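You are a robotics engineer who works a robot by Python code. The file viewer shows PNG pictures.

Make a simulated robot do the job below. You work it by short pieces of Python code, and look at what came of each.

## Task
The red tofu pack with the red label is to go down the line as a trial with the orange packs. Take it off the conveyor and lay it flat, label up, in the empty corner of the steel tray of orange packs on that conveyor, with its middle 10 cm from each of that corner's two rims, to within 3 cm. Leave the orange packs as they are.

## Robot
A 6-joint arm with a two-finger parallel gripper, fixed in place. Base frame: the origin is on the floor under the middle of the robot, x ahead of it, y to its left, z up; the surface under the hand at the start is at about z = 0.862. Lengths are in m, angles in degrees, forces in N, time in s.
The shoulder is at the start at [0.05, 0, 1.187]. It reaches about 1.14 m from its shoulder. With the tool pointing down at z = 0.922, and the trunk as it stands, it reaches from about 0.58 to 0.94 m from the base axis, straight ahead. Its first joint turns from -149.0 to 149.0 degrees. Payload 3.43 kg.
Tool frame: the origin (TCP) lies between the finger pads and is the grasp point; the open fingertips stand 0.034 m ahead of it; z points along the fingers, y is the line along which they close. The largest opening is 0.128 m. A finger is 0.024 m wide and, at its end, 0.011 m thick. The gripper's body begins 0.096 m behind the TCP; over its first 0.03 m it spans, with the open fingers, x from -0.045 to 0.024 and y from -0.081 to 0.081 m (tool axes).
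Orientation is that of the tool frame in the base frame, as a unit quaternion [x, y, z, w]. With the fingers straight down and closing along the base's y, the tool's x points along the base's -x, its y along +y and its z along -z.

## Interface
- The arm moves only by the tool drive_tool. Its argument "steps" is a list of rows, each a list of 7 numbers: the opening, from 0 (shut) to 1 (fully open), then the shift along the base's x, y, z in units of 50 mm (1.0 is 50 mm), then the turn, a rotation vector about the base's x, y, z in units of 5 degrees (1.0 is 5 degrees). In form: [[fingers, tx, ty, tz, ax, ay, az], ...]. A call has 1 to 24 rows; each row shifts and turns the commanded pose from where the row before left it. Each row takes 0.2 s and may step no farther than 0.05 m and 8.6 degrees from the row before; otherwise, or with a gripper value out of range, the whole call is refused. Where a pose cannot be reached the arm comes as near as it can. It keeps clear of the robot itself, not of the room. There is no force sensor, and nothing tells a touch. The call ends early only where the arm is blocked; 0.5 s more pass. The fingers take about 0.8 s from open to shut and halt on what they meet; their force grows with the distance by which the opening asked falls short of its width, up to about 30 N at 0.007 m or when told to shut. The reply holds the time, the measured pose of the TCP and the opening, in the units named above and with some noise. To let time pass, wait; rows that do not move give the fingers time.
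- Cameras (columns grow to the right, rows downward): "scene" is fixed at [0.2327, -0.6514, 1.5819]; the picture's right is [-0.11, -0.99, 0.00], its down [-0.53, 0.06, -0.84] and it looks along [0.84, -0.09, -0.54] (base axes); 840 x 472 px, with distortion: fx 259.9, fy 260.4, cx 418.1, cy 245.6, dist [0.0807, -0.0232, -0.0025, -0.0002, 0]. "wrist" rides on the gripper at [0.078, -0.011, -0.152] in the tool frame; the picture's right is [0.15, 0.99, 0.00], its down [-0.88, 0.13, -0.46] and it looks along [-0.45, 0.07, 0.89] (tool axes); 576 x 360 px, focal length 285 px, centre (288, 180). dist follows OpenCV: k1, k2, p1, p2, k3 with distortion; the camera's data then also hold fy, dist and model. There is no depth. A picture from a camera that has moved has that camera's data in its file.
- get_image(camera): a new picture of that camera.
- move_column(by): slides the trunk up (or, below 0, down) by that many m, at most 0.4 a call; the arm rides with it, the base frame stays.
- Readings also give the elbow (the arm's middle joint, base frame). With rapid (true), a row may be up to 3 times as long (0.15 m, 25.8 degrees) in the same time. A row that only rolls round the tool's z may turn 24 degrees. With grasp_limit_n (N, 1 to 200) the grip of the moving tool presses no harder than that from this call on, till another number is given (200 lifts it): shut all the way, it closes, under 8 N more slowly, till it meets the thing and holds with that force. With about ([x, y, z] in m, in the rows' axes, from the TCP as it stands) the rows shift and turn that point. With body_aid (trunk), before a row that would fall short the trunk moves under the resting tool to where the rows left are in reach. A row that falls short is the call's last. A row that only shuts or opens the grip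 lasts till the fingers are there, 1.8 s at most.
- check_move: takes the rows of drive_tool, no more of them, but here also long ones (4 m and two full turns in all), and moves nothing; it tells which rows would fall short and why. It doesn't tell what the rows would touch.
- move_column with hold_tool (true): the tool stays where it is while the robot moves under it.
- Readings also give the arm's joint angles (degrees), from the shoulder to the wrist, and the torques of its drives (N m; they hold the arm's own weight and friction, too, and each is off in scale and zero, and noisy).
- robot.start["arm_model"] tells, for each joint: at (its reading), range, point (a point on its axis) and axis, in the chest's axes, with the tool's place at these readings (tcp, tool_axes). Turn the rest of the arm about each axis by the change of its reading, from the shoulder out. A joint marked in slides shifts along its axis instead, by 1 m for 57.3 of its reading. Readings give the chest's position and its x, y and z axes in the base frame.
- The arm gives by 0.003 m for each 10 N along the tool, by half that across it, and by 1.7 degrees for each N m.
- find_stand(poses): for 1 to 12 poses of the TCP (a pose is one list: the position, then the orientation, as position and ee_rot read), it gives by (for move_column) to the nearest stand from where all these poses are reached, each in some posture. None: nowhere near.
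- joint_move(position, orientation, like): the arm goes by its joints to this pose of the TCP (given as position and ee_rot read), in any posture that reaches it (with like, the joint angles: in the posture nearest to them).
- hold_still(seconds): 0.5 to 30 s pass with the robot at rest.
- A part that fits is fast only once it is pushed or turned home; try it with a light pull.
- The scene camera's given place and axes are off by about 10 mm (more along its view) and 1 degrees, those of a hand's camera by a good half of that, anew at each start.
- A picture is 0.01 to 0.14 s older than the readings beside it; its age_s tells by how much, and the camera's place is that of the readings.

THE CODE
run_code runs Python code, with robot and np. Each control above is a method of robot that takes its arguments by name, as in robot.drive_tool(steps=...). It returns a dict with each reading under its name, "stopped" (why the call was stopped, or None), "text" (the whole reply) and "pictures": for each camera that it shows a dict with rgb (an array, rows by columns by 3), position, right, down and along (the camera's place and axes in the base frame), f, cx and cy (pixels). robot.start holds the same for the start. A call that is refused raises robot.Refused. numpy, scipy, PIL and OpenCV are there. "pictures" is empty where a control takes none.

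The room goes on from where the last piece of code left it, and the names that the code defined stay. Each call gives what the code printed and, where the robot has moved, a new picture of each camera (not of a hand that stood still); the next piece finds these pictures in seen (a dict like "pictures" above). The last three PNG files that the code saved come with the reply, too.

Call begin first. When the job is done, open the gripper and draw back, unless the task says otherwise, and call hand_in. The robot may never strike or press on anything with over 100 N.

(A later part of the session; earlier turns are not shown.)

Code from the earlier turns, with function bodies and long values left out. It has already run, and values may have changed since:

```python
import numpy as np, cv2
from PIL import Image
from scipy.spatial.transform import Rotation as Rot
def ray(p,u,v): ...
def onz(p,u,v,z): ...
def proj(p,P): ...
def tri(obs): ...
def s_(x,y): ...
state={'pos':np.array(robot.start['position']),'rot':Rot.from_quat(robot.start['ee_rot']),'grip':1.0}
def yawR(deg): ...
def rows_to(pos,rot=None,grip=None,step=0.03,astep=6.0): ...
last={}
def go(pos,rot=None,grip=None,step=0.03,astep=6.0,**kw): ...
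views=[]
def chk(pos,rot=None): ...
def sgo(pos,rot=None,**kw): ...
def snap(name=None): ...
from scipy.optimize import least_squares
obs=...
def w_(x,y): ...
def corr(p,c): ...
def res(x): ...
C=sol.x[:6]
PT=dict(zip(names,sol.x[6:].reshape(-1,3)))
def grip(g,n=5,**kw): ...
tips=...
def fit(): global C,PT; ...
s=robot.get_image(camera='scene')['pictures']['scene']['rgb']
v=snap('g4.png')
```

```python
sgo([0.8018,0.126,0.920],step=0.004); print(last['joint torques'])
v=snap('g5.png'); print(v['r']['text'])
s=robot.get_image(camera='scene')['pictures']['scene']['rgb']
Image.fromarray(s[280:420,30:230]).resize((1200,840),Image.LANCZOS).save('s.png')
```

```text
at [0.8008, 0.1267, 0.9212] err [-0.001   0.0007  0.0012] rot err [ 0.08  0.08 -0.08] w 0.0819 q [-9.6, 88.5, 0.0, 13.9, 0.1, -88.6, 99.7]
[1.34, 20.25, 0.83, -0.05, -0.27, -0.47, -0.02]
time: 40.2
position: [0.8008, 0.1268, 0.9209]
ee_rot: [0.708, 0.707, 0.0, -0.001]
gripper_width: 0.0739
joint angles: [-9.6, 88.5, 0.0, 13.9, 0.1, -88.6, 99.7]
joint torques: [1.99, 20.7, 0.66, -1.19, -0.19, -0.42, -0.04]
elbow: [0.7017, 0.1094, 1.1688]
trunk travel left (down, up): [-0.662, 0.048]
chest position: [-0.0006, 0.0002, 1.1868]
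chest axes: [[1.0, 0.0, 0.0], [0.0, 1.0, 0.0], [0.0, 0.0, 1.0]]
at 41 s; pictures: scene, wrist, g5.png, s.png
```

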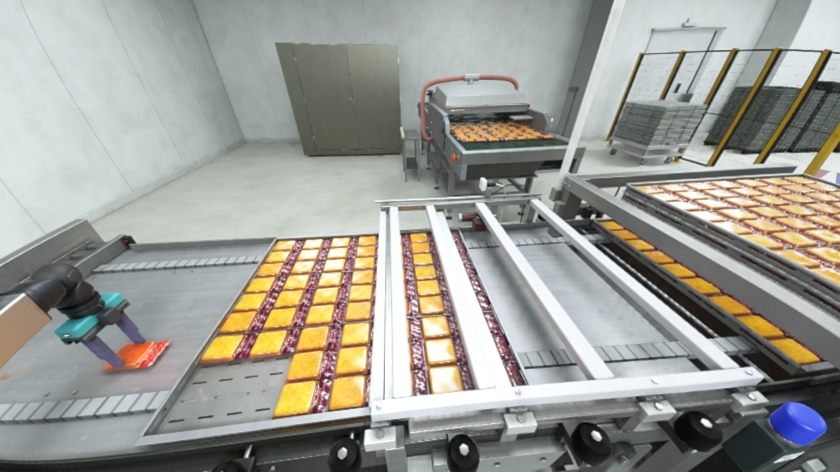

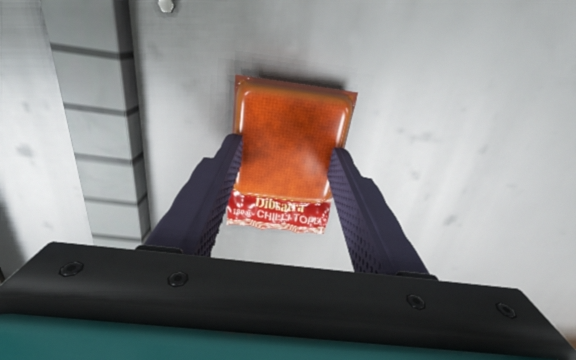

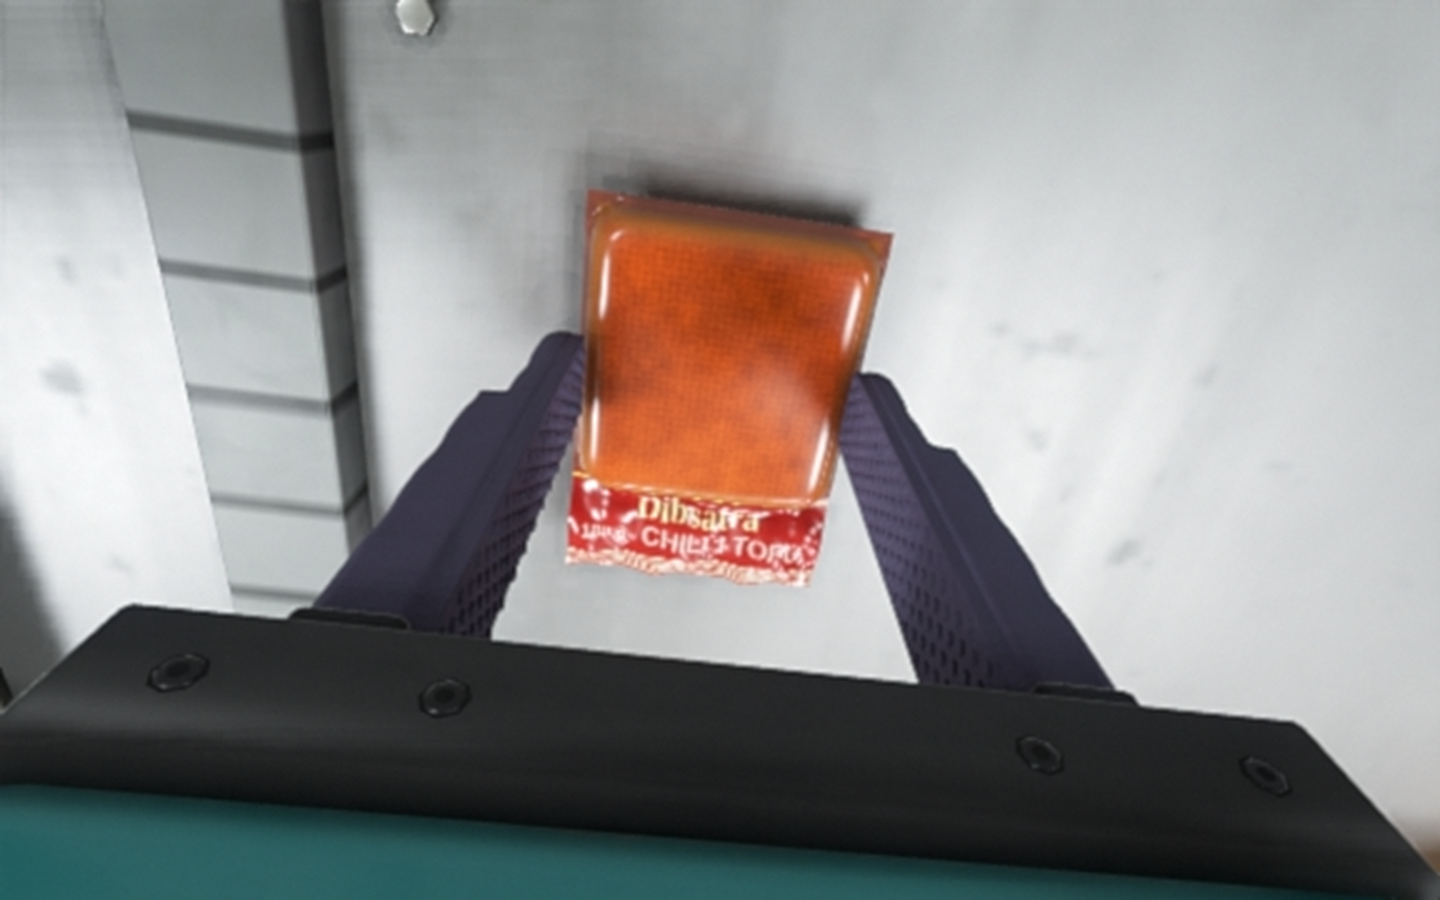

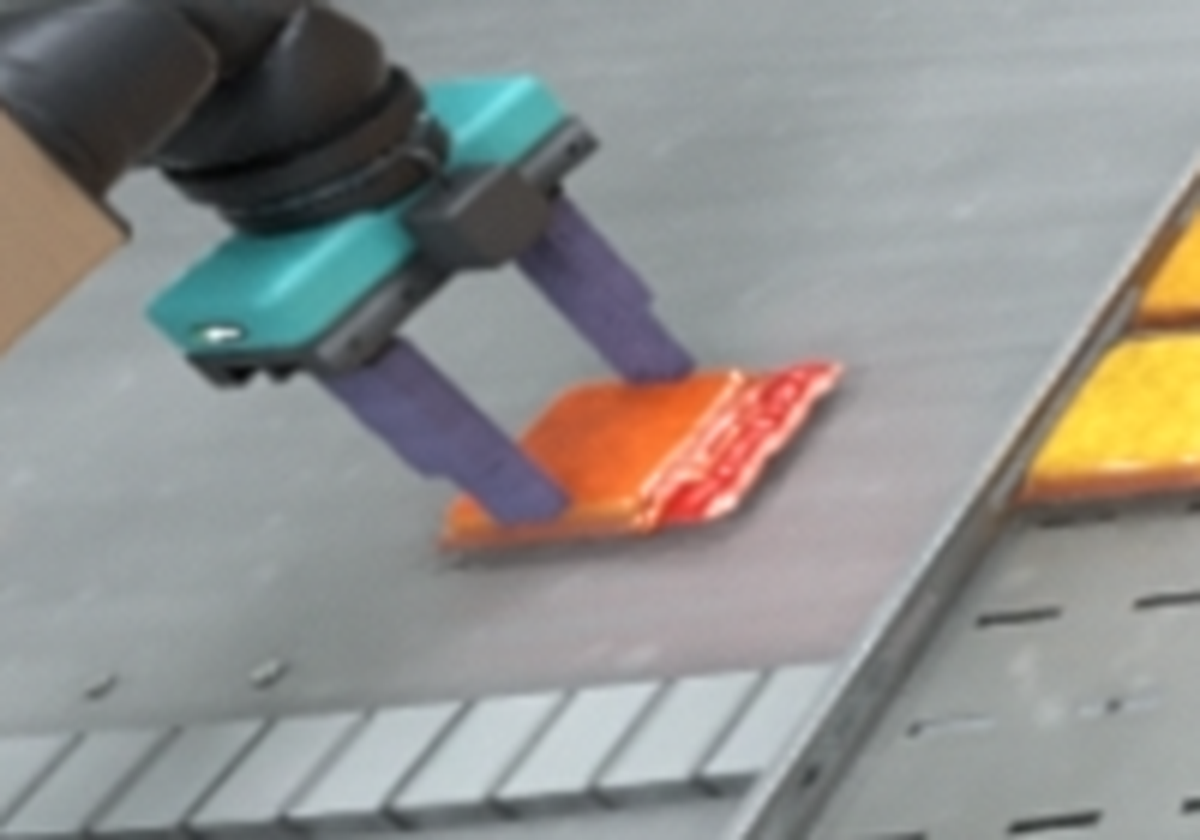

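```python
print(last['text'])
r=robot.hold_still(seconds=0.5); print(r['time'],r['gripper_width'],r['position'])
print(state)
print(rows_to([0.8018,0.126,0.935],step=0.004))
sgo([0.8018,0.126,0.935],step=0.004)
for i in range(3):
    r=robot.drive_tool(steps=[[0.0,0,0,0,0,0,0]]); print(r['time'],r['gripper_width'])
grip(0.88,n=5)
v=snap('g6.png')
```

```text
time: 39.6
position: [0.8008, 0.1267, 0.9212]
ee_rot: [0.708, 0.707, 0.0, -0.001]
gripper_width: 0.0819
joint angles: [-9.6, 88.5, 0.0, 13.9, 0.1, -88.6, 99.7]
joint torques: [1.34, 20.25, 0.83, -0.05, -0.27, -0.47, -0.02]
elbow: [0.7017, 0.1094, 1.1688]
joints allow a turn about the tool's z of: [70.0, -270.0]
trunk travel left (down, up): [-0.662, 0.048]
chest position: [-0.0008, 0.0002, 1.1868]
chest axes: [[1.0, 0.0, 0.0001], [0.0, 1.0, 0.0], [-0.0001, 0.0, 1.0]]
41.4 0.051 [0.8006, 0.1263, 0.9211]
{'pos': array([0.8018, 0.126 , 0.92  ]), 'rot': Rotation.from_matrix(array([[-0.,  1.,  0.],
                            [ 1.,  0.,  0.],
                            [ 0.,  0., -1.]])), 'grip': 0.0}
[[0.0, np.float64(0.0), np.float64(0.0), np.float64(0.07500000000000007), np.float64(0.0), np.float64(0.0), np.float64(0.0)], [0.0, np.float64(0.0), np.float64(0.0), np.float64(0.07500000000000007), np.float64(0.0), np.float64(0.0), np.float64(0.0)], [0.0, np.float64(0.0), np.float64(0.0), np.float64(0.07500000000000007), np.float64(0.0), np.float64(0.0), np.float64(0.0)], [0.0, np.float64(0.0), np.float64(0.0), np.float64(0.07500000000000007), np.float64(0.0), np.float64(0.0), np.float64(0.0)]]
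at [0.8018, 0.1263, 0.9357] err [0.     0.0003 0.0007] rot err [ 0.08  0.08 -0.08] w 0.0242 q [-9.5, 89.7, 0.0, 13.9, 0.1, -89.6, 99.6]
43.4 0.0089
43.9 0.0
44.2 0.0
grip 0.1128 [0.7995, 0.1267, 0.9348] None [1.23, 20.56, 0.78, 0.37, -0.32, -0.41, -0.01]
at 47 s; pictures: scene, wrist, g6.png
```

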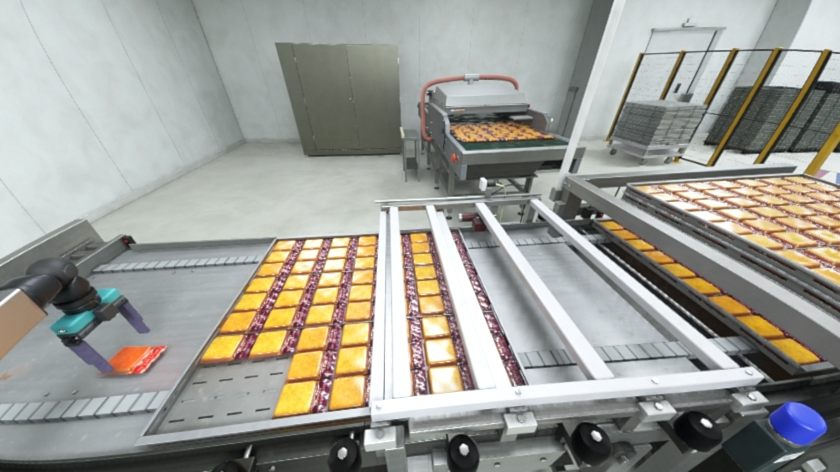

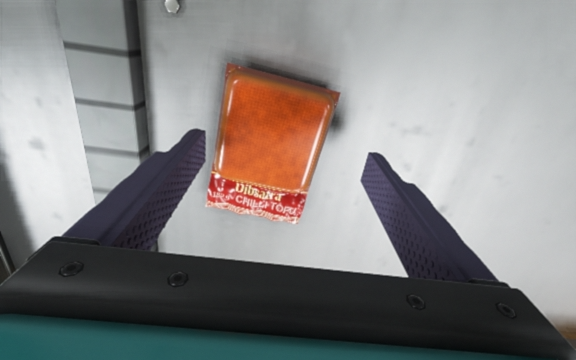

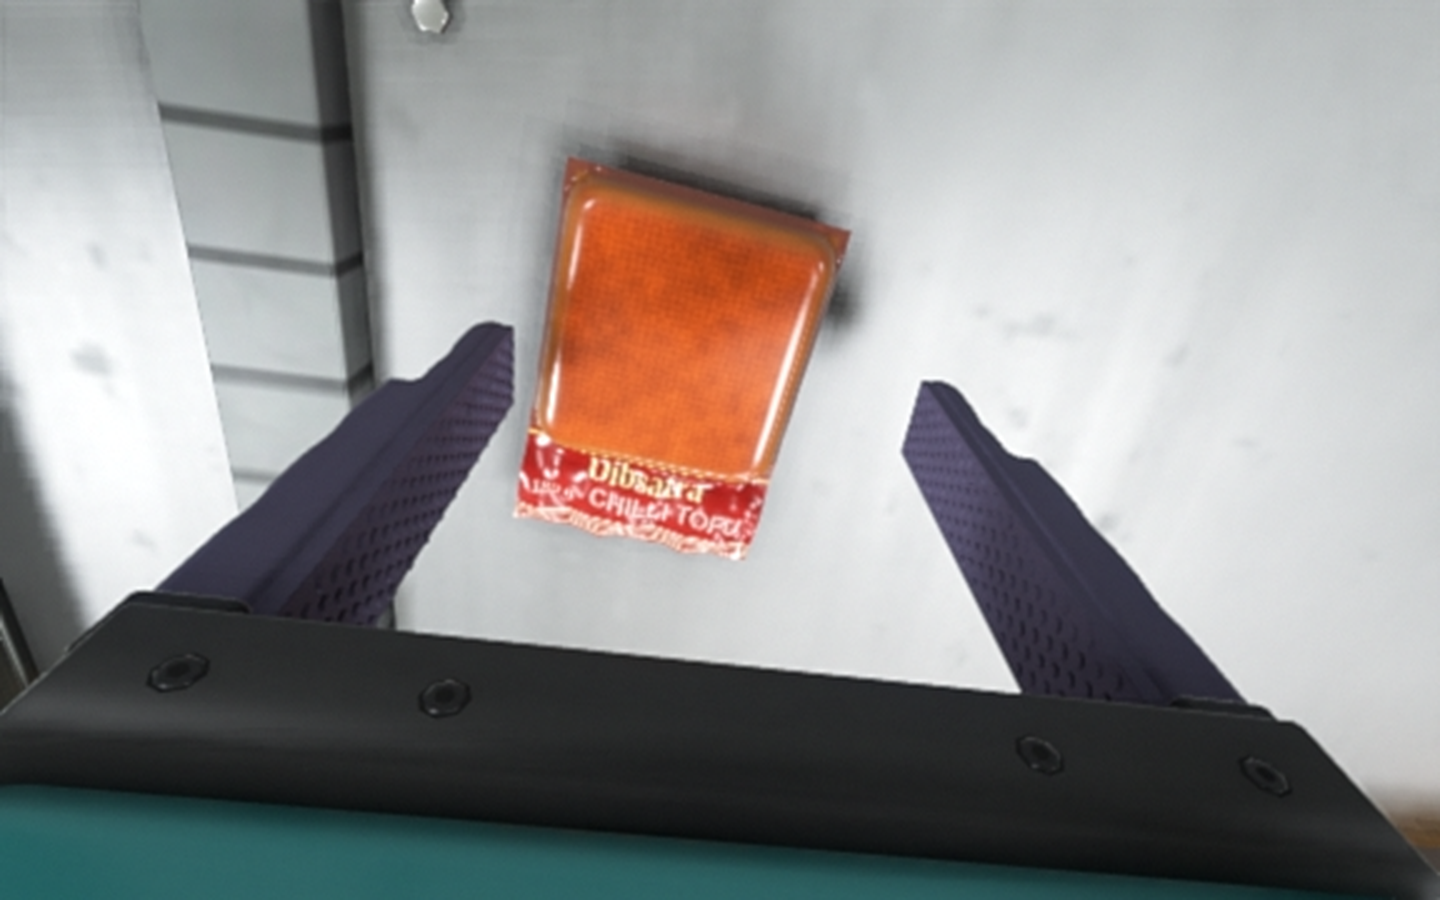

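```python
v=views[-1];p=corr(v['pic'],C)
cs={'A':(569,157),'B':(850,231),'C':(744,559),'D':(513,516)}
P={k:onz(p,*w_(*uv),PT[k][2]) for k,uv in cs.items()}
print(P)
ctr=np.mean(list(P.values()),0); ax=(P['A']+P['B']-P['C']-P['D'])/2
yaw=np.degrees(np.arctan2(-ax[0],ax[1])); print(ctr,yaw,np.degrees(np.arctan2(*(P['B']-P['A'])[[1,0]])),np.degrees(np.arctan2(*(P['C']-P['D'])[[1,0]])))
ax[2]=0;ax/=np.linalg.norm(ax)
gp=ctr+ax*0.011
sgo([gp[0],gp[1],0.935],yawR(-90+yaw),step=0.01,astep=3)
v=snap('g7.png')
```

```text
{'A': array([0.752 , 0.1794, 0.8666]), 'B': array([0.8363, 0.1702, 0.8688]), 'C': array([0.822 , 0.0509, 0.8739]), 'D': array([0.7385, 0.0604, 0.8762])}
[0.7872 0.1152 0.8713] -6.665617860492887 -6.2596797077051995 -6.512529671669646
at [0.7887, 0.1272, 0.9358] err [0.0002 0.0011 0.0008] rot err [ 0.23 -0.26 -0.14] w 0.1128 q [-9.7, 89.7, 0.0, 13.1, 0.0, -89.4, 106.6]
at 48 s; pictures: scene, wrist, g7.png
```

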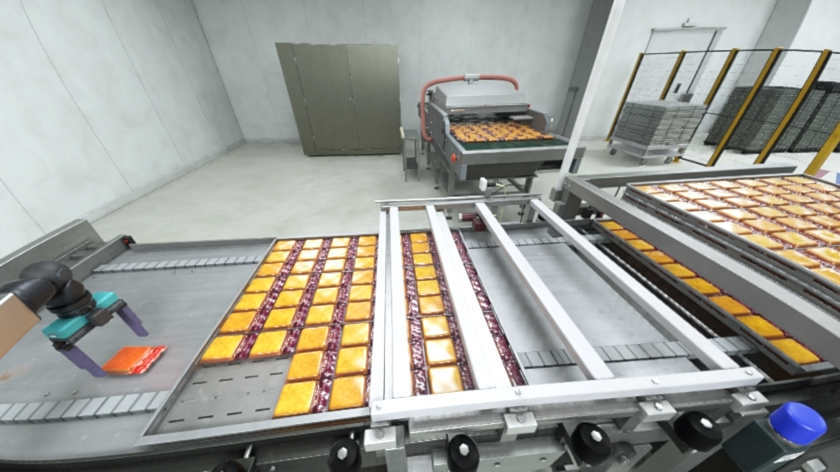

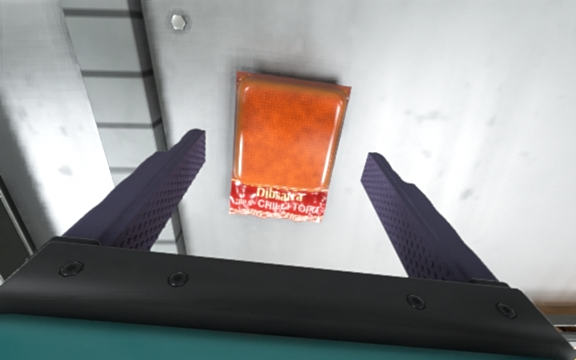

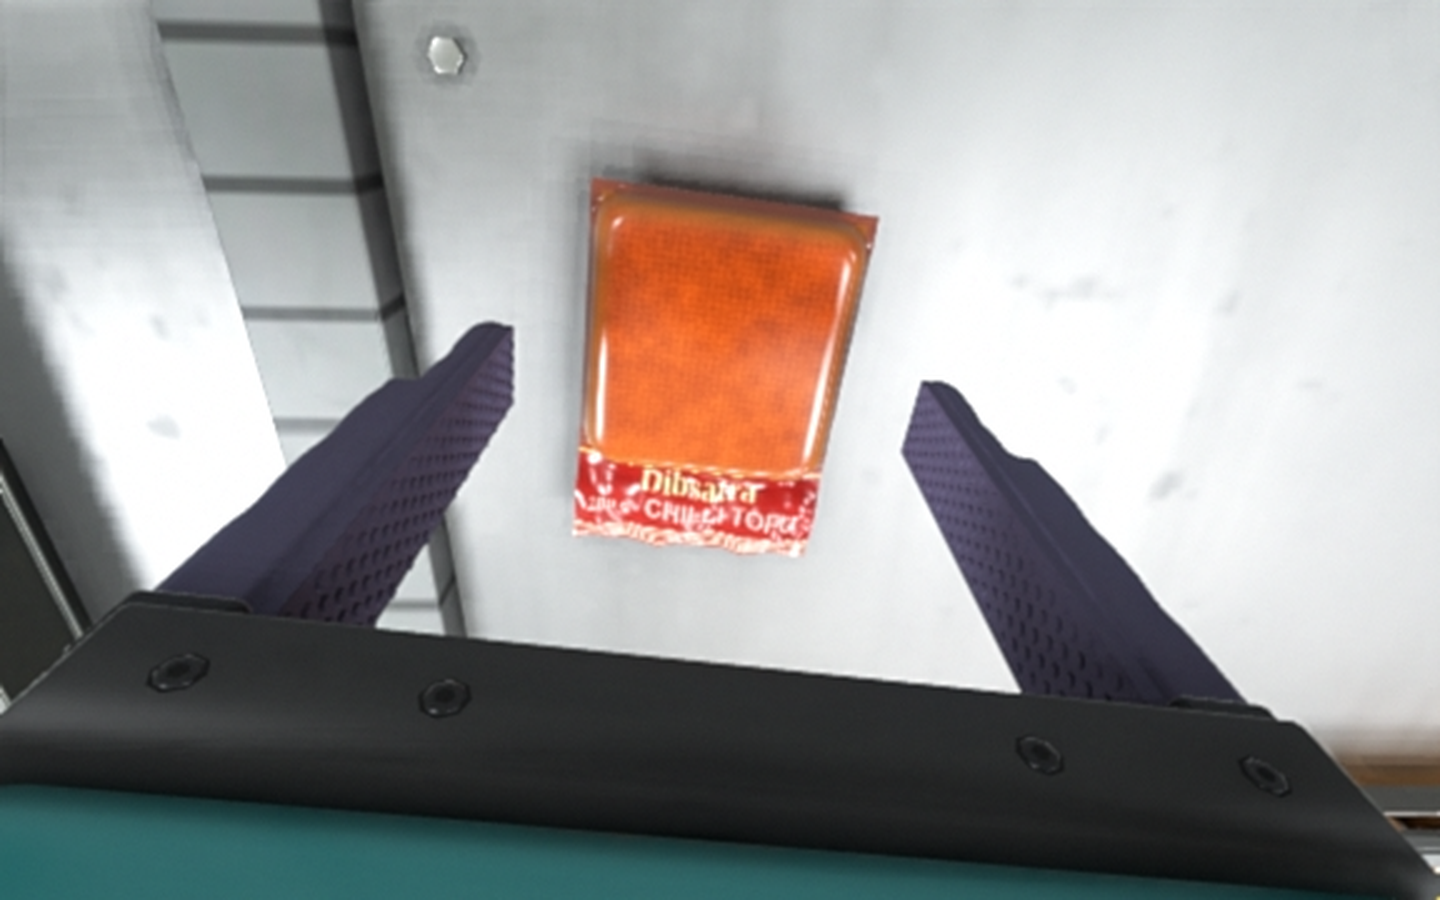

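```python
sgo([gp[0],gp[1],0.905],step=0.01); print(last['joint torques'])
sgo([gp[0],gp[1],0.897],step=0.003); print(last['joint torques'])
grip(0.70,n=2,grasp_limit_n=200)
grip(0.60,n=2)
grip(0.53,n=3)
for i in range(2):
    r=robot.hold_still(seconds=0.5); print(r['time'],r['gripper_width'])
v=snap('g8.png')
```

```text
at [0.7866, 0.1267, 0.9063] err [-0.0019  0.0006  0.0013] rot err [ 0.23 -0.26 -0.14] w 0.1128 q [-9.8, 87.4, 0.0, 13.1, 0.0, -87.2, 106.5]
[1.11, 19.57, 1.3, -1.26, -0.3, -0.34, -0.14]
at [0.7874, 0.1254, 0.8983] err [-0.0011 -0.0007  0.0013] rot err [ 0.23 -0.26 -0.14] w 0.1128 q [-9.7, 86.8, 0.0, 13.1, 0.0, -86.6, 106.5]
[2.81, 19.57, 0.65, -1.16, -0.22, -0.22, 0.06]
grip 0.0896 [0.7874, 0.1251, 0.8981] None [2.29, 19.57, 1.01, -1.7, -0.27, -0.44, -0.03]
grip 0.0778 [0.7874, 0.1252, 0.8981] None [1.43, 20.13, 1.21, -2.01, -0.2, -0.36, 0.02]
grip 0.0702 [0.7872, 0.1252, 0.8982] None [0.96, 19.24, 0.65, -1.22, -0.18, -0.38, -0.06]
54.3 0.0702
54.8 0.0702
at 55 s; pictures: scene, wrist, g8.png
```

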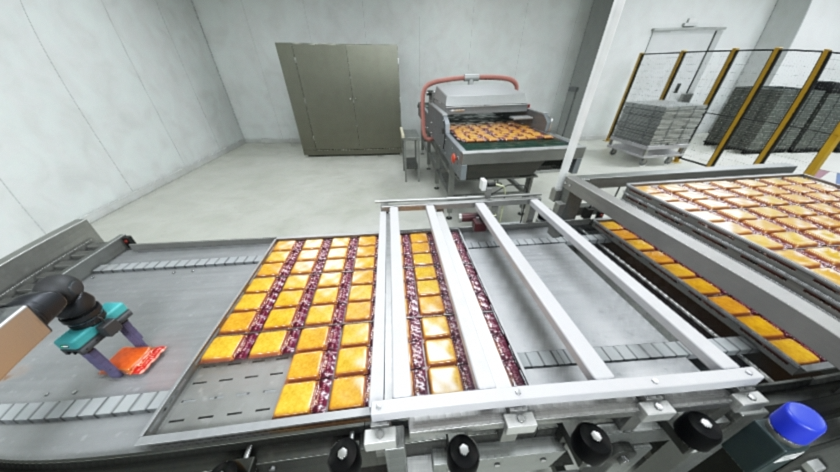

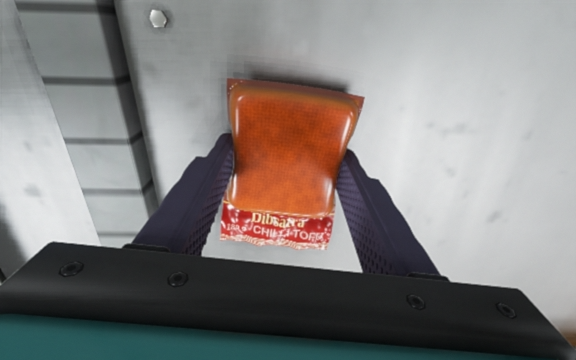

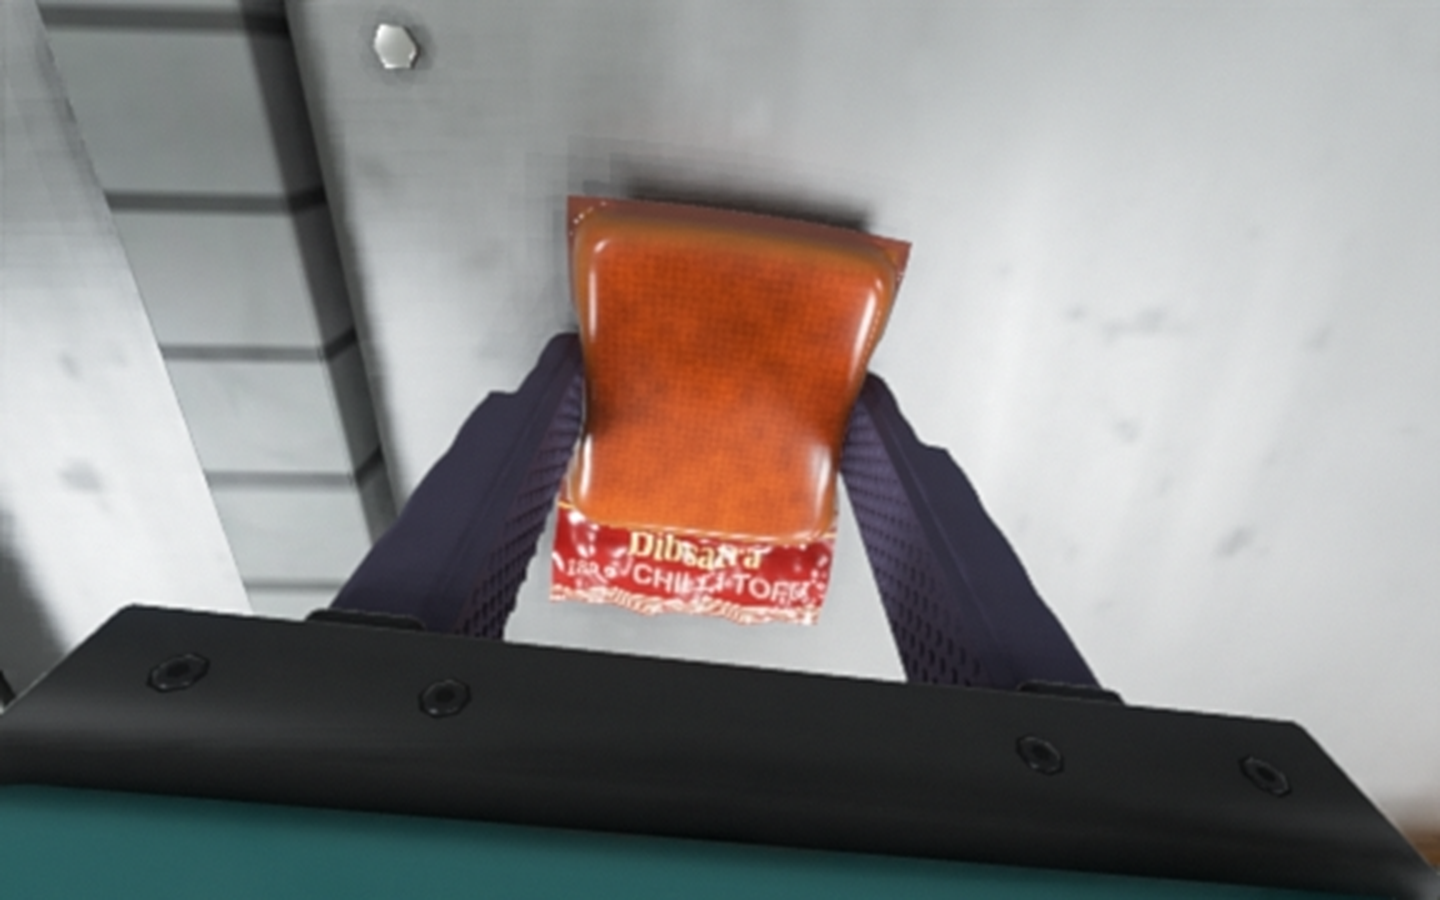

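```python
ims=[]
for z in [0.900,0.903,0.906,0.909]:
    go([gp[0],gp[1],z],step=0.0031); print(last['joint torques'])
    v=snap(); print('  w',v['r']['gripper_width'])
    ims.append(v['pic']['rgb'][50:270,170:410])
    if v['r']['gripper_width']>0.074: break
Image.fromarray(np.hstack(ims)).resize((480*len(ims),440),Image.LANCZOS).save('seq.png')
s=robot.get_image(camera='scene')['pictures']['scene']['rgb']
Image.fromarray(s[280:420,30:230]).resize((1200,840),Image.LANCZOS).save('s.png')
```

```text
at [0.7874, 0.1262, 0.8991] err [-0.0011  0.0001 -0.0009] rot err [ 0.07 -0.25 -0.14] w 0.0702 q [-9.7, 86.9, 0.0, 13.1, 0.0, -86.7, 106.4]
[1.79, 20.61, 0.26, -2.13, -0.35, -0.37, -0.07]
  w 0.0702
at [0.7878, 0.1262, 0.9018] err [-0.0007  0.0001 -0.0012] rot err [ 0.07 -0.25 -0.14] w 0.0702 q [-9.7, 87.1, 0.0, 13.1, 0.0, -86.9, 106.5]
[1.88, 21.4, 0.59, -1.75, -0.25, -0.49, -0.14]
  w 0.0702
at [0.7883, 0.1256, 0.9051] err [-0.0002 -0.0005 -0.0009] rot err [ 0.07 -0.25 -0.14] w 0.0702 q [-9.7, 87.4, 0.0, 13.1, 0.0, -87.2, 106.5]
[1.6, 21.67, 0.36, -0.81, -0.24, -0.48, -0.11]
  w 0.0702
at [0.7876, 0.1263, 0.9094] err [-0.0009  0.0002  0.0004] rot err [ 0.07 -0.25 -0.14] w 0.0702 q [-9.7, 87.6, 0.0, 13.0, 0.0, -87.3, 106.5]
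[1.3, 21.25, 0.69, -1.17, -0.23, -0.36, -0.03]
  w 0.0702
at 60 s; pictures: scene, wrist, seq.png, s.png
```

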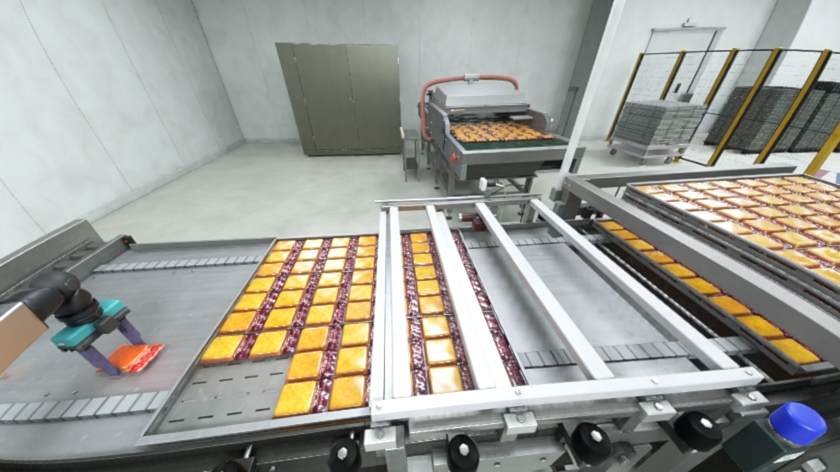

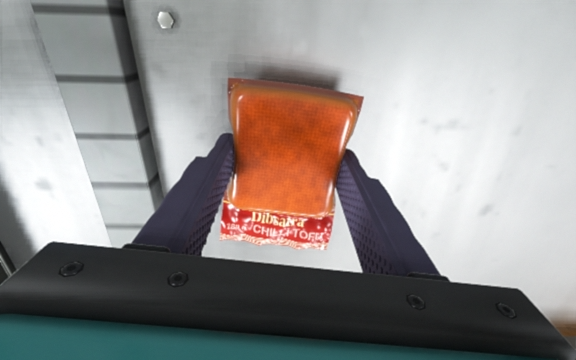

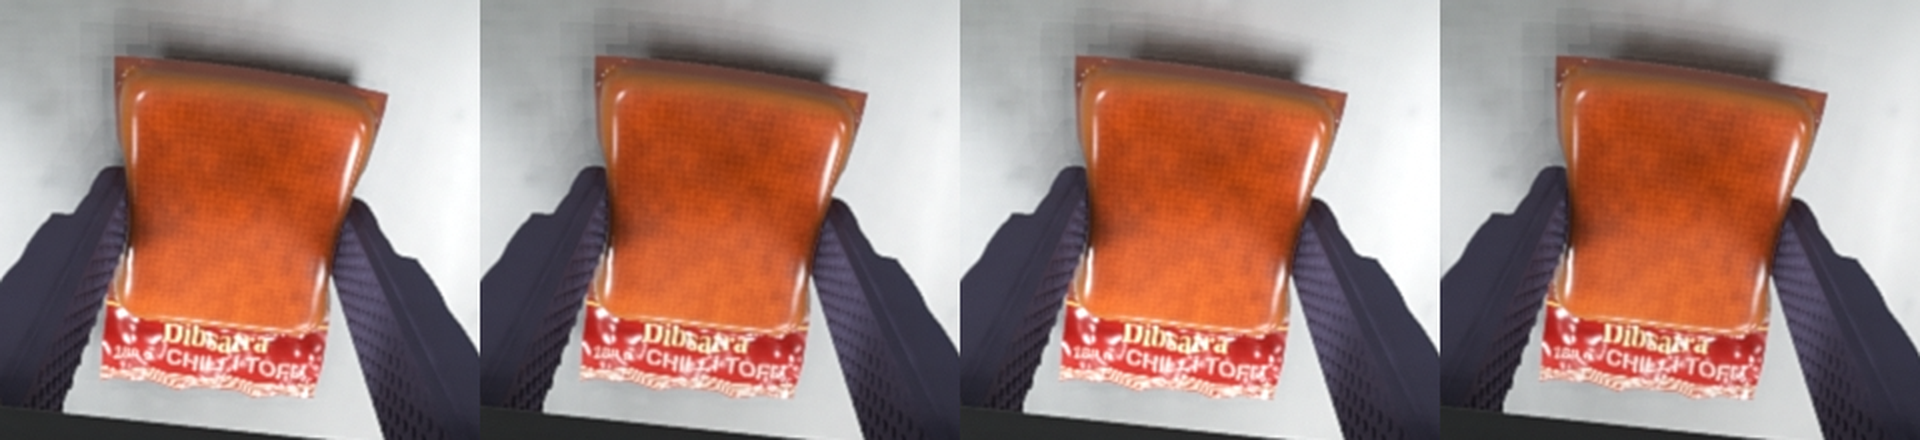

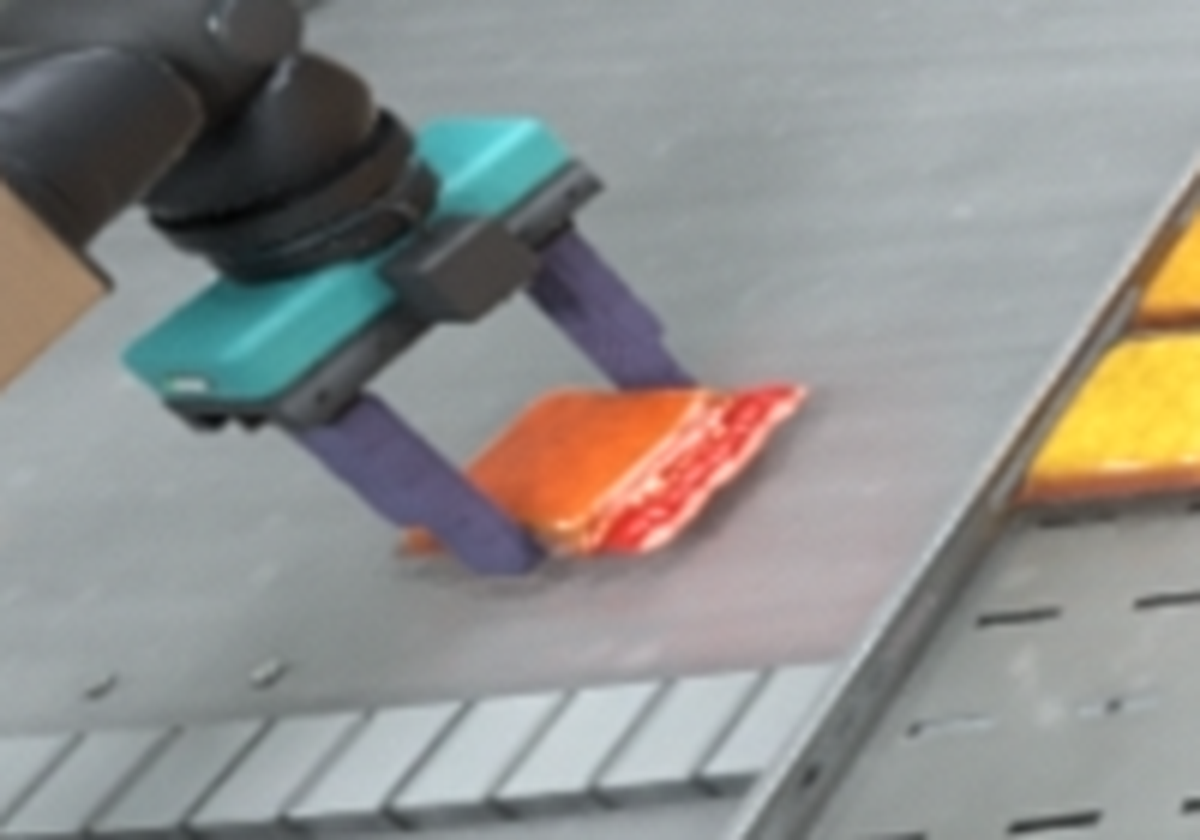

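```python
sgo([gp[0],gp[1],0.925],step=0.004); print(last['joint torques'])
v=snap()
if abs(v['r']['gripper_width']-0.0702)<0.0012:
    sgo([gp[0],gp[1],0.98],step=0.008); print(last['joint torques'])
v=snap('g9.png'); print(v['r']['gripper_width'])
```

```text
at [0.7881, 0.1256, 0.9259] err [-0.0004 -0.0005  0.0009] rot err [ 0.07 -0.25 -0.14] w 0.0702 q [-9.7, 88.9, 0.0, 13.1, 0.0, -88.7, 106.5]
[1.16, 22.03, 0.84, -0.95, -0.25, -0.45, -0.05]
at [0.7886, 0.1262, 0.9808] err [0.0001 0.0001 0.0008] rot err [ 0.07 -0.25 -0.14] w 0.0702 q [-9.7, 93.1, 0.0, 13.1, 0.0, -92.9, 106.4]
[2.09, 21.66, 0.37, 1.87, -0.2, -0.45, -0.07]
0.0702
at 64 s; pictures: scene, wrist, g9.png
```

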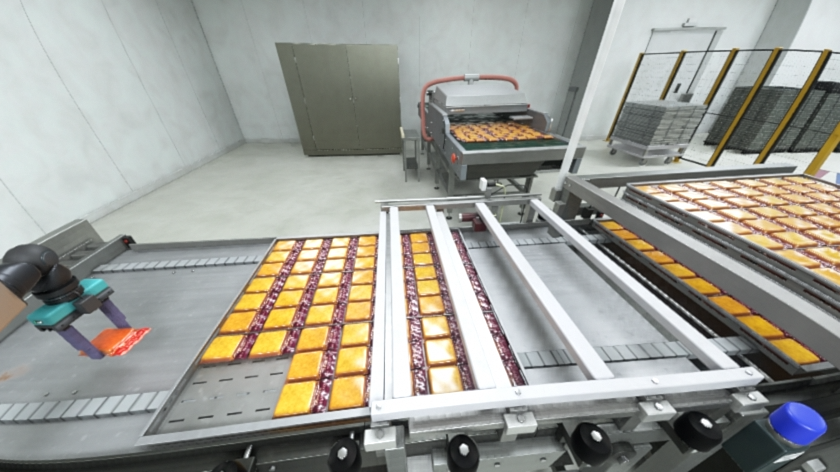

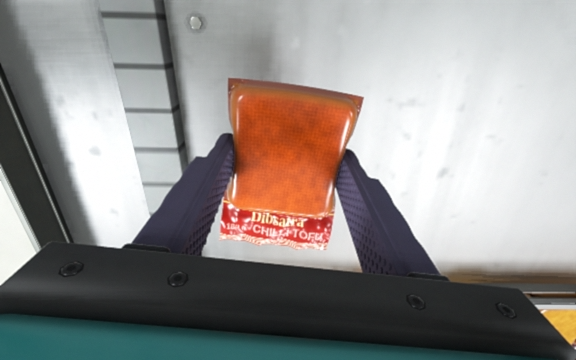

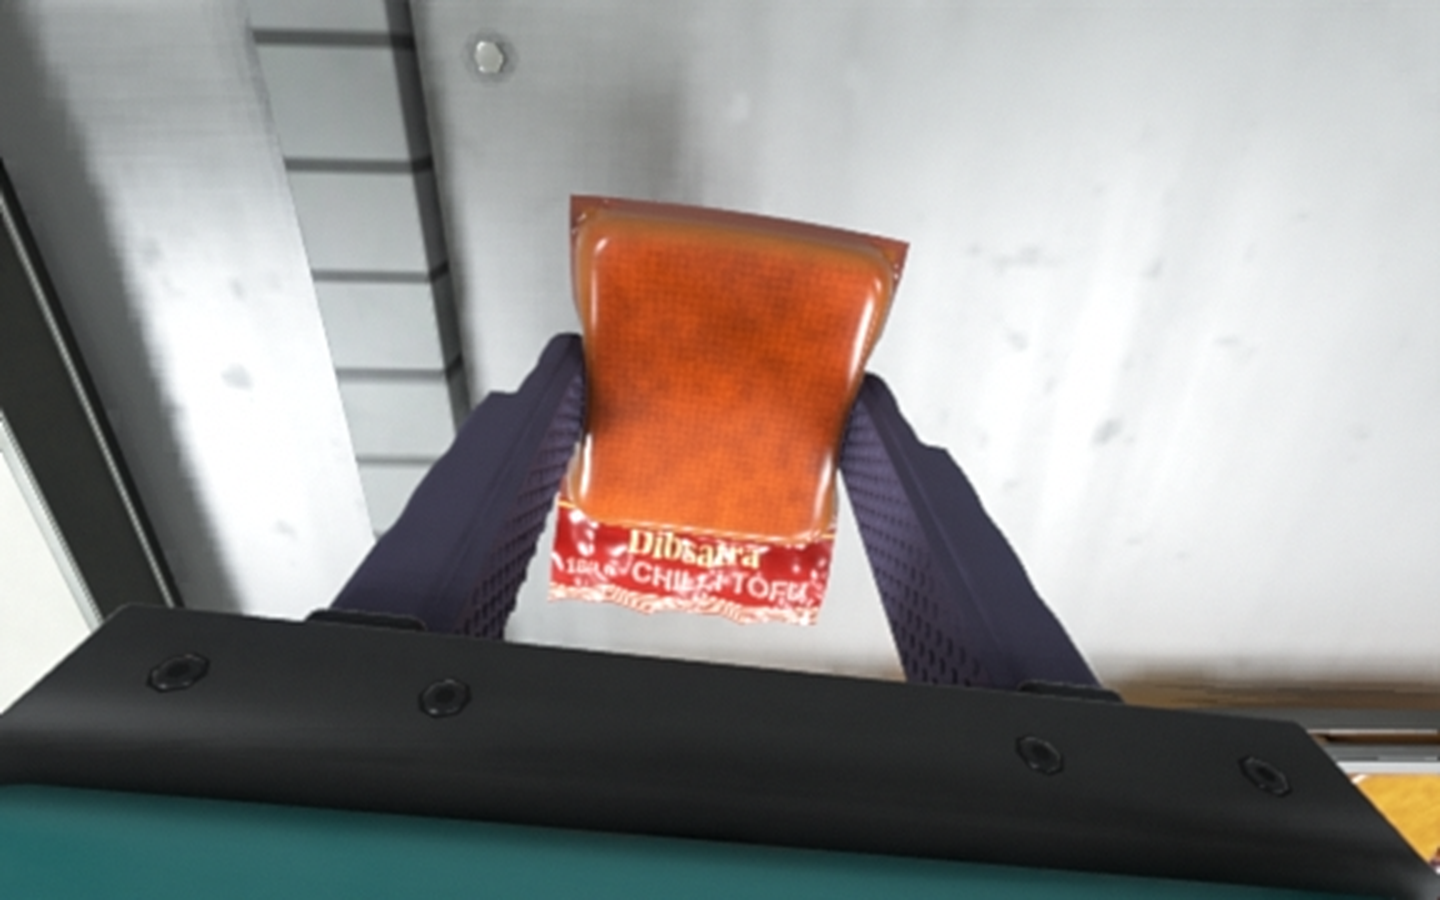

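```python
sgo([0.68,0.04,0.985],yawR(-90),step=0.015,astep=2)
assert abs(last['gripper_width']-0.0702)<0.0012
sgo([0.6625,-0.168,0.985],yawR(-90),step=0.015)
v=snap('g10.png'); print(v['r']['text'])
```

```text
at [0.6808, 0.0396, 0.9857] err [ 0.0008 -0.0004  0.0007] rot err [ 0.24  0.08 -0.24] w 0.0702 q [-3.6, 94.1, 0.0, 6.5, 0.2, -94.1, 93.8]
at [0.6616, -0.167, 0.9863] err [-0.0009  0.001   0.0013] rot err [-0.24  0.08 -0.16] w 0.0702 q [15.2, 94.1, 0.0, 6.7, -0.2, -94.1, 74.9]
time: 70.5
position: [0.6614, -0.1671, 0.9865]
ee_rot: [0.708, 0.706, -0.002, 0.001]
gripper_width: 0.0702
joint angles: [15.2, 94.1, 0.0, 6.7, -0.3, -94.1, 74.9]
joint torques: [1.47, 17.92, 0.58, 1.9, -0.19, -0.36, 0.09]
elbow: [0.5664, -0.1412, 1.2248]
trunk travel left (down, up): [-0.662, 0.048]
chest position: [-0.0006, 0.0002, 1.1868]
chest axes: [[1.0, 0.0, 0.0], [0.0, 1.0, 0.0], [0.0, 0.0, 1.0]]
at 70 s; pictures: scene, wrist, g10.png
```

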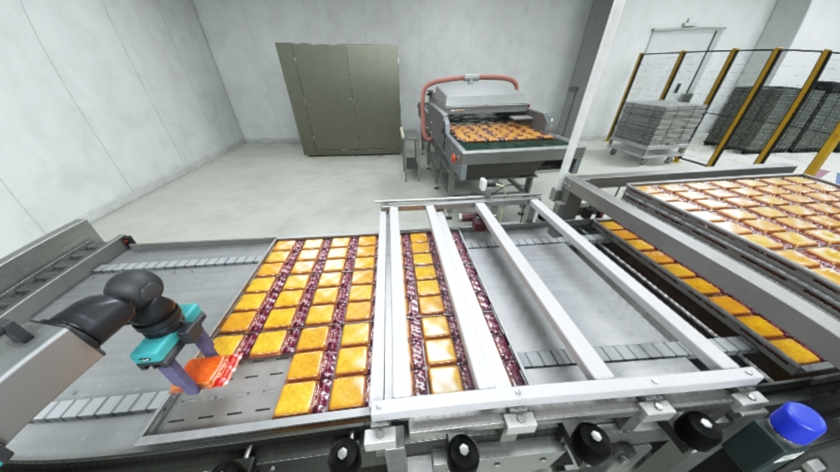

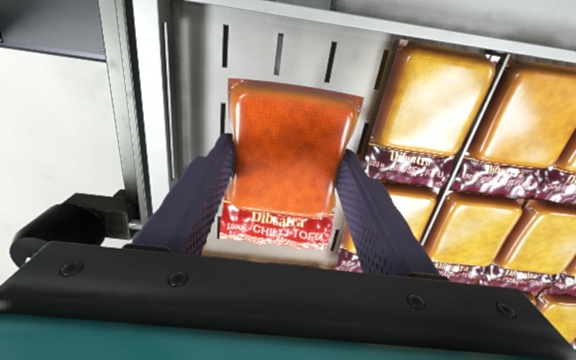

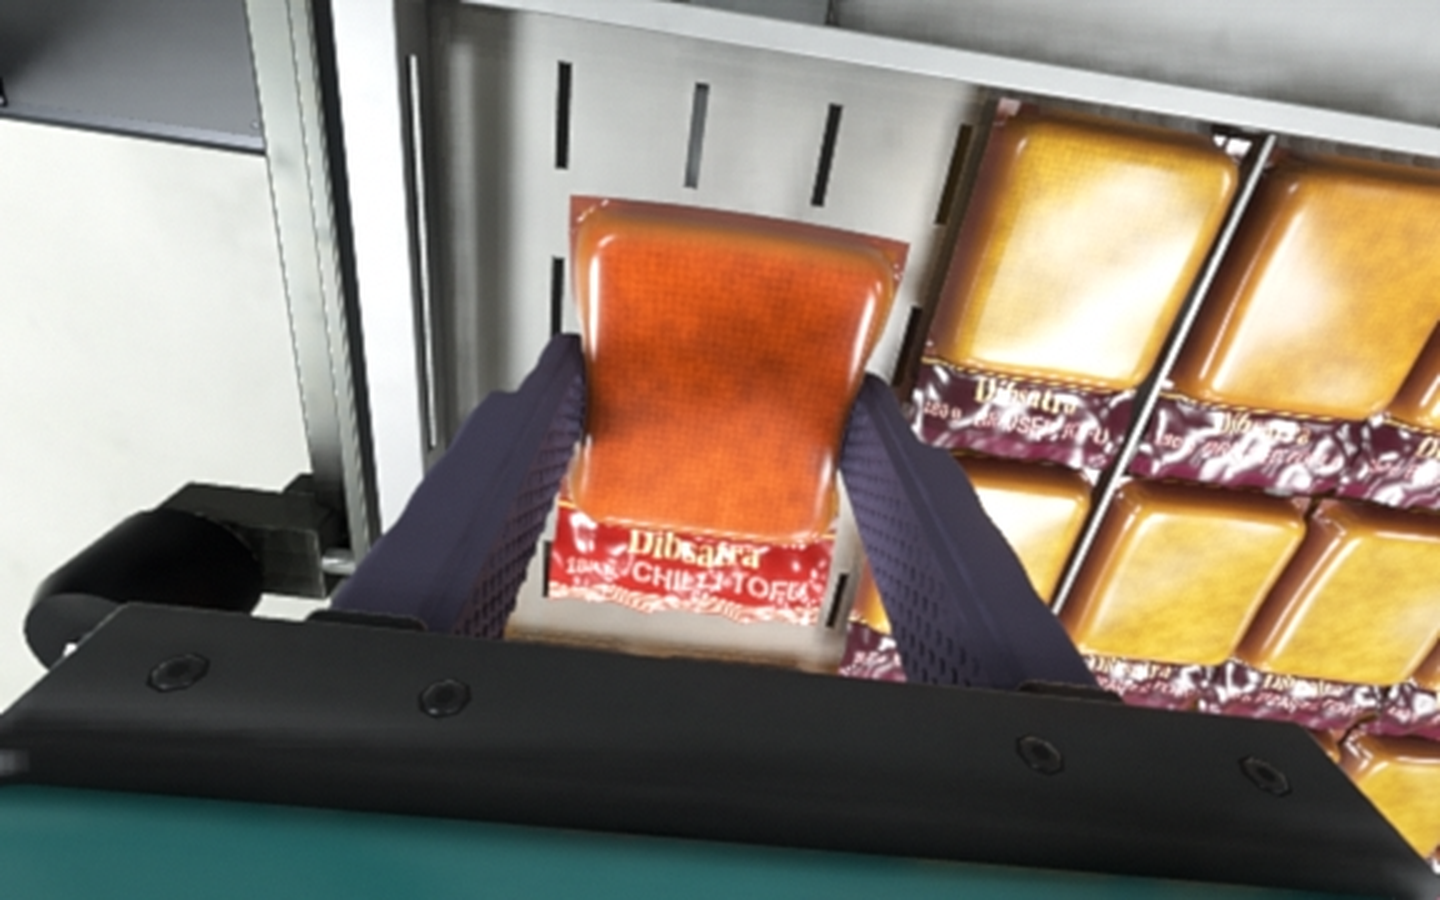

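```python
i=len(views)-1;p=corr(views[i]['pic'],C)
for n,uv in {'s00':(563,115),'s10':(697,135),'s20':(826,155)}.items():
    o=[(corr(views[k]['pic'],C),*w_(*q)) for k,q in obs[n].items() if not (n=='s00' and k==2)]+[(p,*w_(*uv))]
    print(n,tri(o)[0])
print('orange edge',onz(p,*w_(1000,98),0.883),onz(p,*w_(915,410),0.888))
print('near rim inner',onz(p,*w_(394,20),0.913),onz(p,*w_(424,470),0.913))
print('left rim inner',onz(p,*w_(600,20),0.913),onz(p,*w_(1400,146),0.913))
sgo([0.6625,-0.168,0.945],step=0.008); print(last['joint torques'])
sgo([0.6625,-0.168,0.925],step=0.005); print(last['joint torques'])
v=snap('g11.png'); print(v['r']['text'])
```

```text
s00 [ 0.6024 -0.1056  0.8773]
s10 [ 0.6464 -0.1067  0.8754]
s20 [ 0.6913 -0.1069  0.8758]
orange edge [ 0.7424 -0.0821  0.883 ] [ 0.7419 -0.1906  0.888 ]
near rim inner [ 0.5635 -0.0861  0.913 ] [ 0.5632 -0.2267  0.913 ]
left rim inner [ 0.6186 -0.0788  0.913 ] [ 0.8512 -0.0796  0.913 ]
at [0.6604, -0.168, 0.9454] err [-0.0021  0.      0.0004] rot err [-0.24  0.08 -0.16] w 0.0702 q [15.2, 90.5, 0.0, 6.5, -0.2, -90.5, 74.9]
[2.05, 18.4, 1.23, -0.24, -0.23, -0.26, 0.02]
at [0.6606, -0.1697, 0.9243] err [-0.0019 -0.0017 -0.0007] rot err [-0.24  0.08 -0.16] w 0.0702 q [15.3, 88.7, 0.0, 6.5, -0.2, -88.7, 74.8]
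[1.15, 17.62, 0.6, -0.67, -0.29, -0.2, -0.02]
time: 73.8
position: [0.6607, -0.1697, 0.9242]
ee_rot: [0.708, 0.706, -0.002, 0.001]
gripper_width: 0.0702
joint angles: [15.3, 88.7, 0.0, 6.5, -0.2, -88.7, 74.8]
joint torques: [0.76, 17.7, 0.23, -1.26, -0.23, -0.35, -0.11]
elbow: [0.563, -0.1423, 1.176]
trunk travel left (down, up): [-0.662, 0.048]
chest position: [-0.0006, 0.0002, 1.1868]
chest axes: [[1.0, 0.0, 0.0], [0.0, 1.0, 0.0], [0.0, 0.0, 1.0]]
at 74 s; pictures: scene, wrist, g11.png
```

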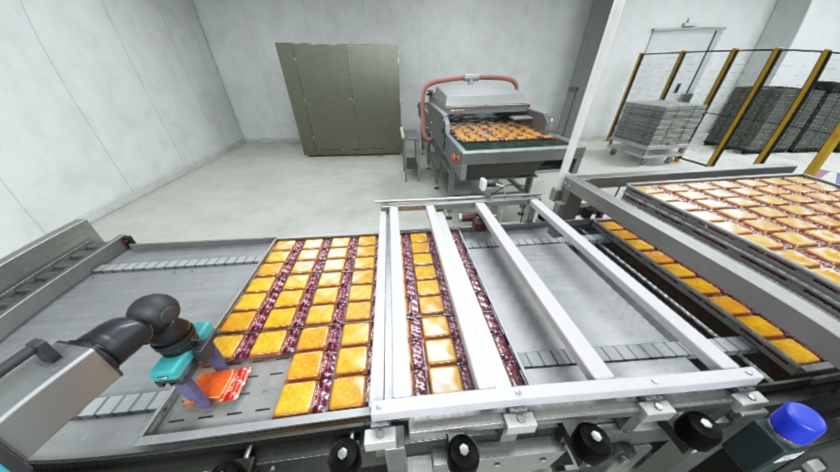

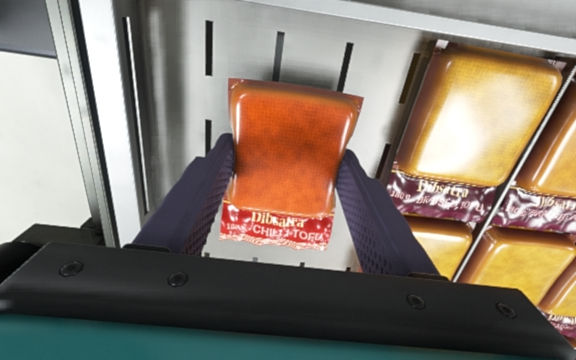

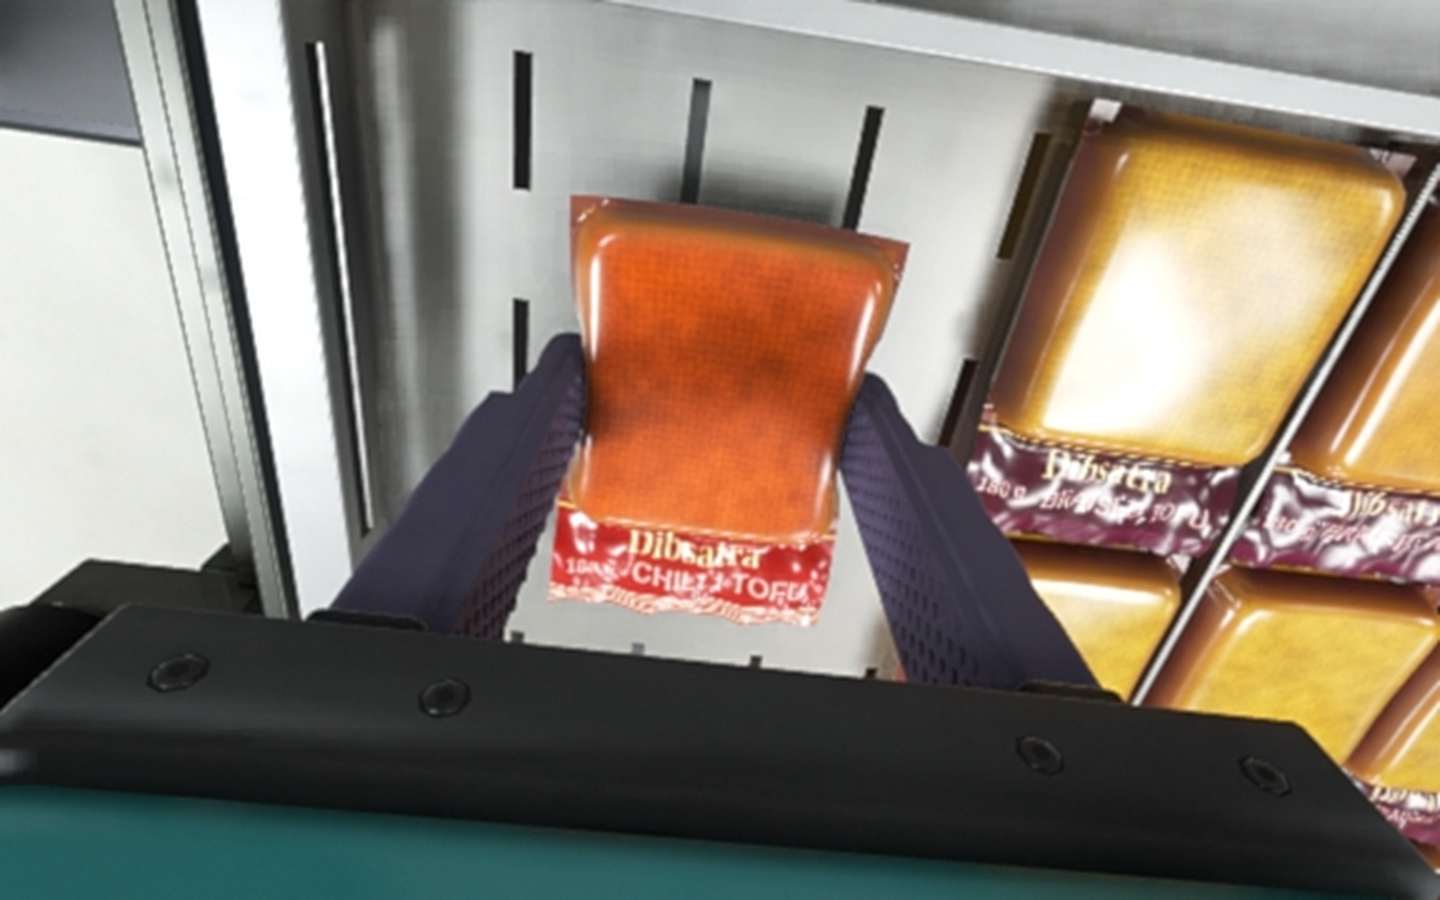

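```python
ims=[]
for z in [0.919,0.916,0.9135]:
    go([0.6635,-0.168,z],step=0.0031)
    tq=[robot.hold_still(seconds=0.5)['joint torques'][1] for _ in range(2)]
    v=snap(); tq.append(v['r']['joint torques'][1]); print('  tq',tq,v['r']['position'])
    ims.append(v['pic']['rgb'][40:270,170:410])
    if np.mean(tq)<15.8: break
Image.fromarray(np.hstack(ims)).resize((480*len(ims),460),Image.LANCZOS).save('seq.png')
```

```text
at [0.6623, -0.1682, 0.92] err [-0.0012 -0.0002  0.001 ] rot err [-0.24  0.08 -0.16] w 0.0702 q [15.2, 88.1, 0.0, 6.6, -0.2, -88.2, 74.9]
  tq [17.97, 18.02, 18.2] [0.6622, -0.1683, 0.92]
at [0.6634, -0.168, 0.9176] err [-0.0001  0.      0.0016] rot err [-0.24  0.08 -0.16] w 0.0699 q [15.2, 87.9, 0.0, 6.7, -0.2, -87.9, 74.9]
  tq [18.44, 17.84, 17.65] [0.6633, -0.1679, 0.9178]
at [0.6631, -0.1679, 0.9144] err [-0.0004  0.0001  0.0009] rot err [-0.24  0.08 -0.16] w 0.0699 q [15.2, 87.7, 0.0, 6.7, -0.2, -87.7, 74.9]
  tq [17.67, 17.57, 18.14] [0.663, -0.168, 0.9141]
at 81 s; pictures: scene, wrist, seq.png
```

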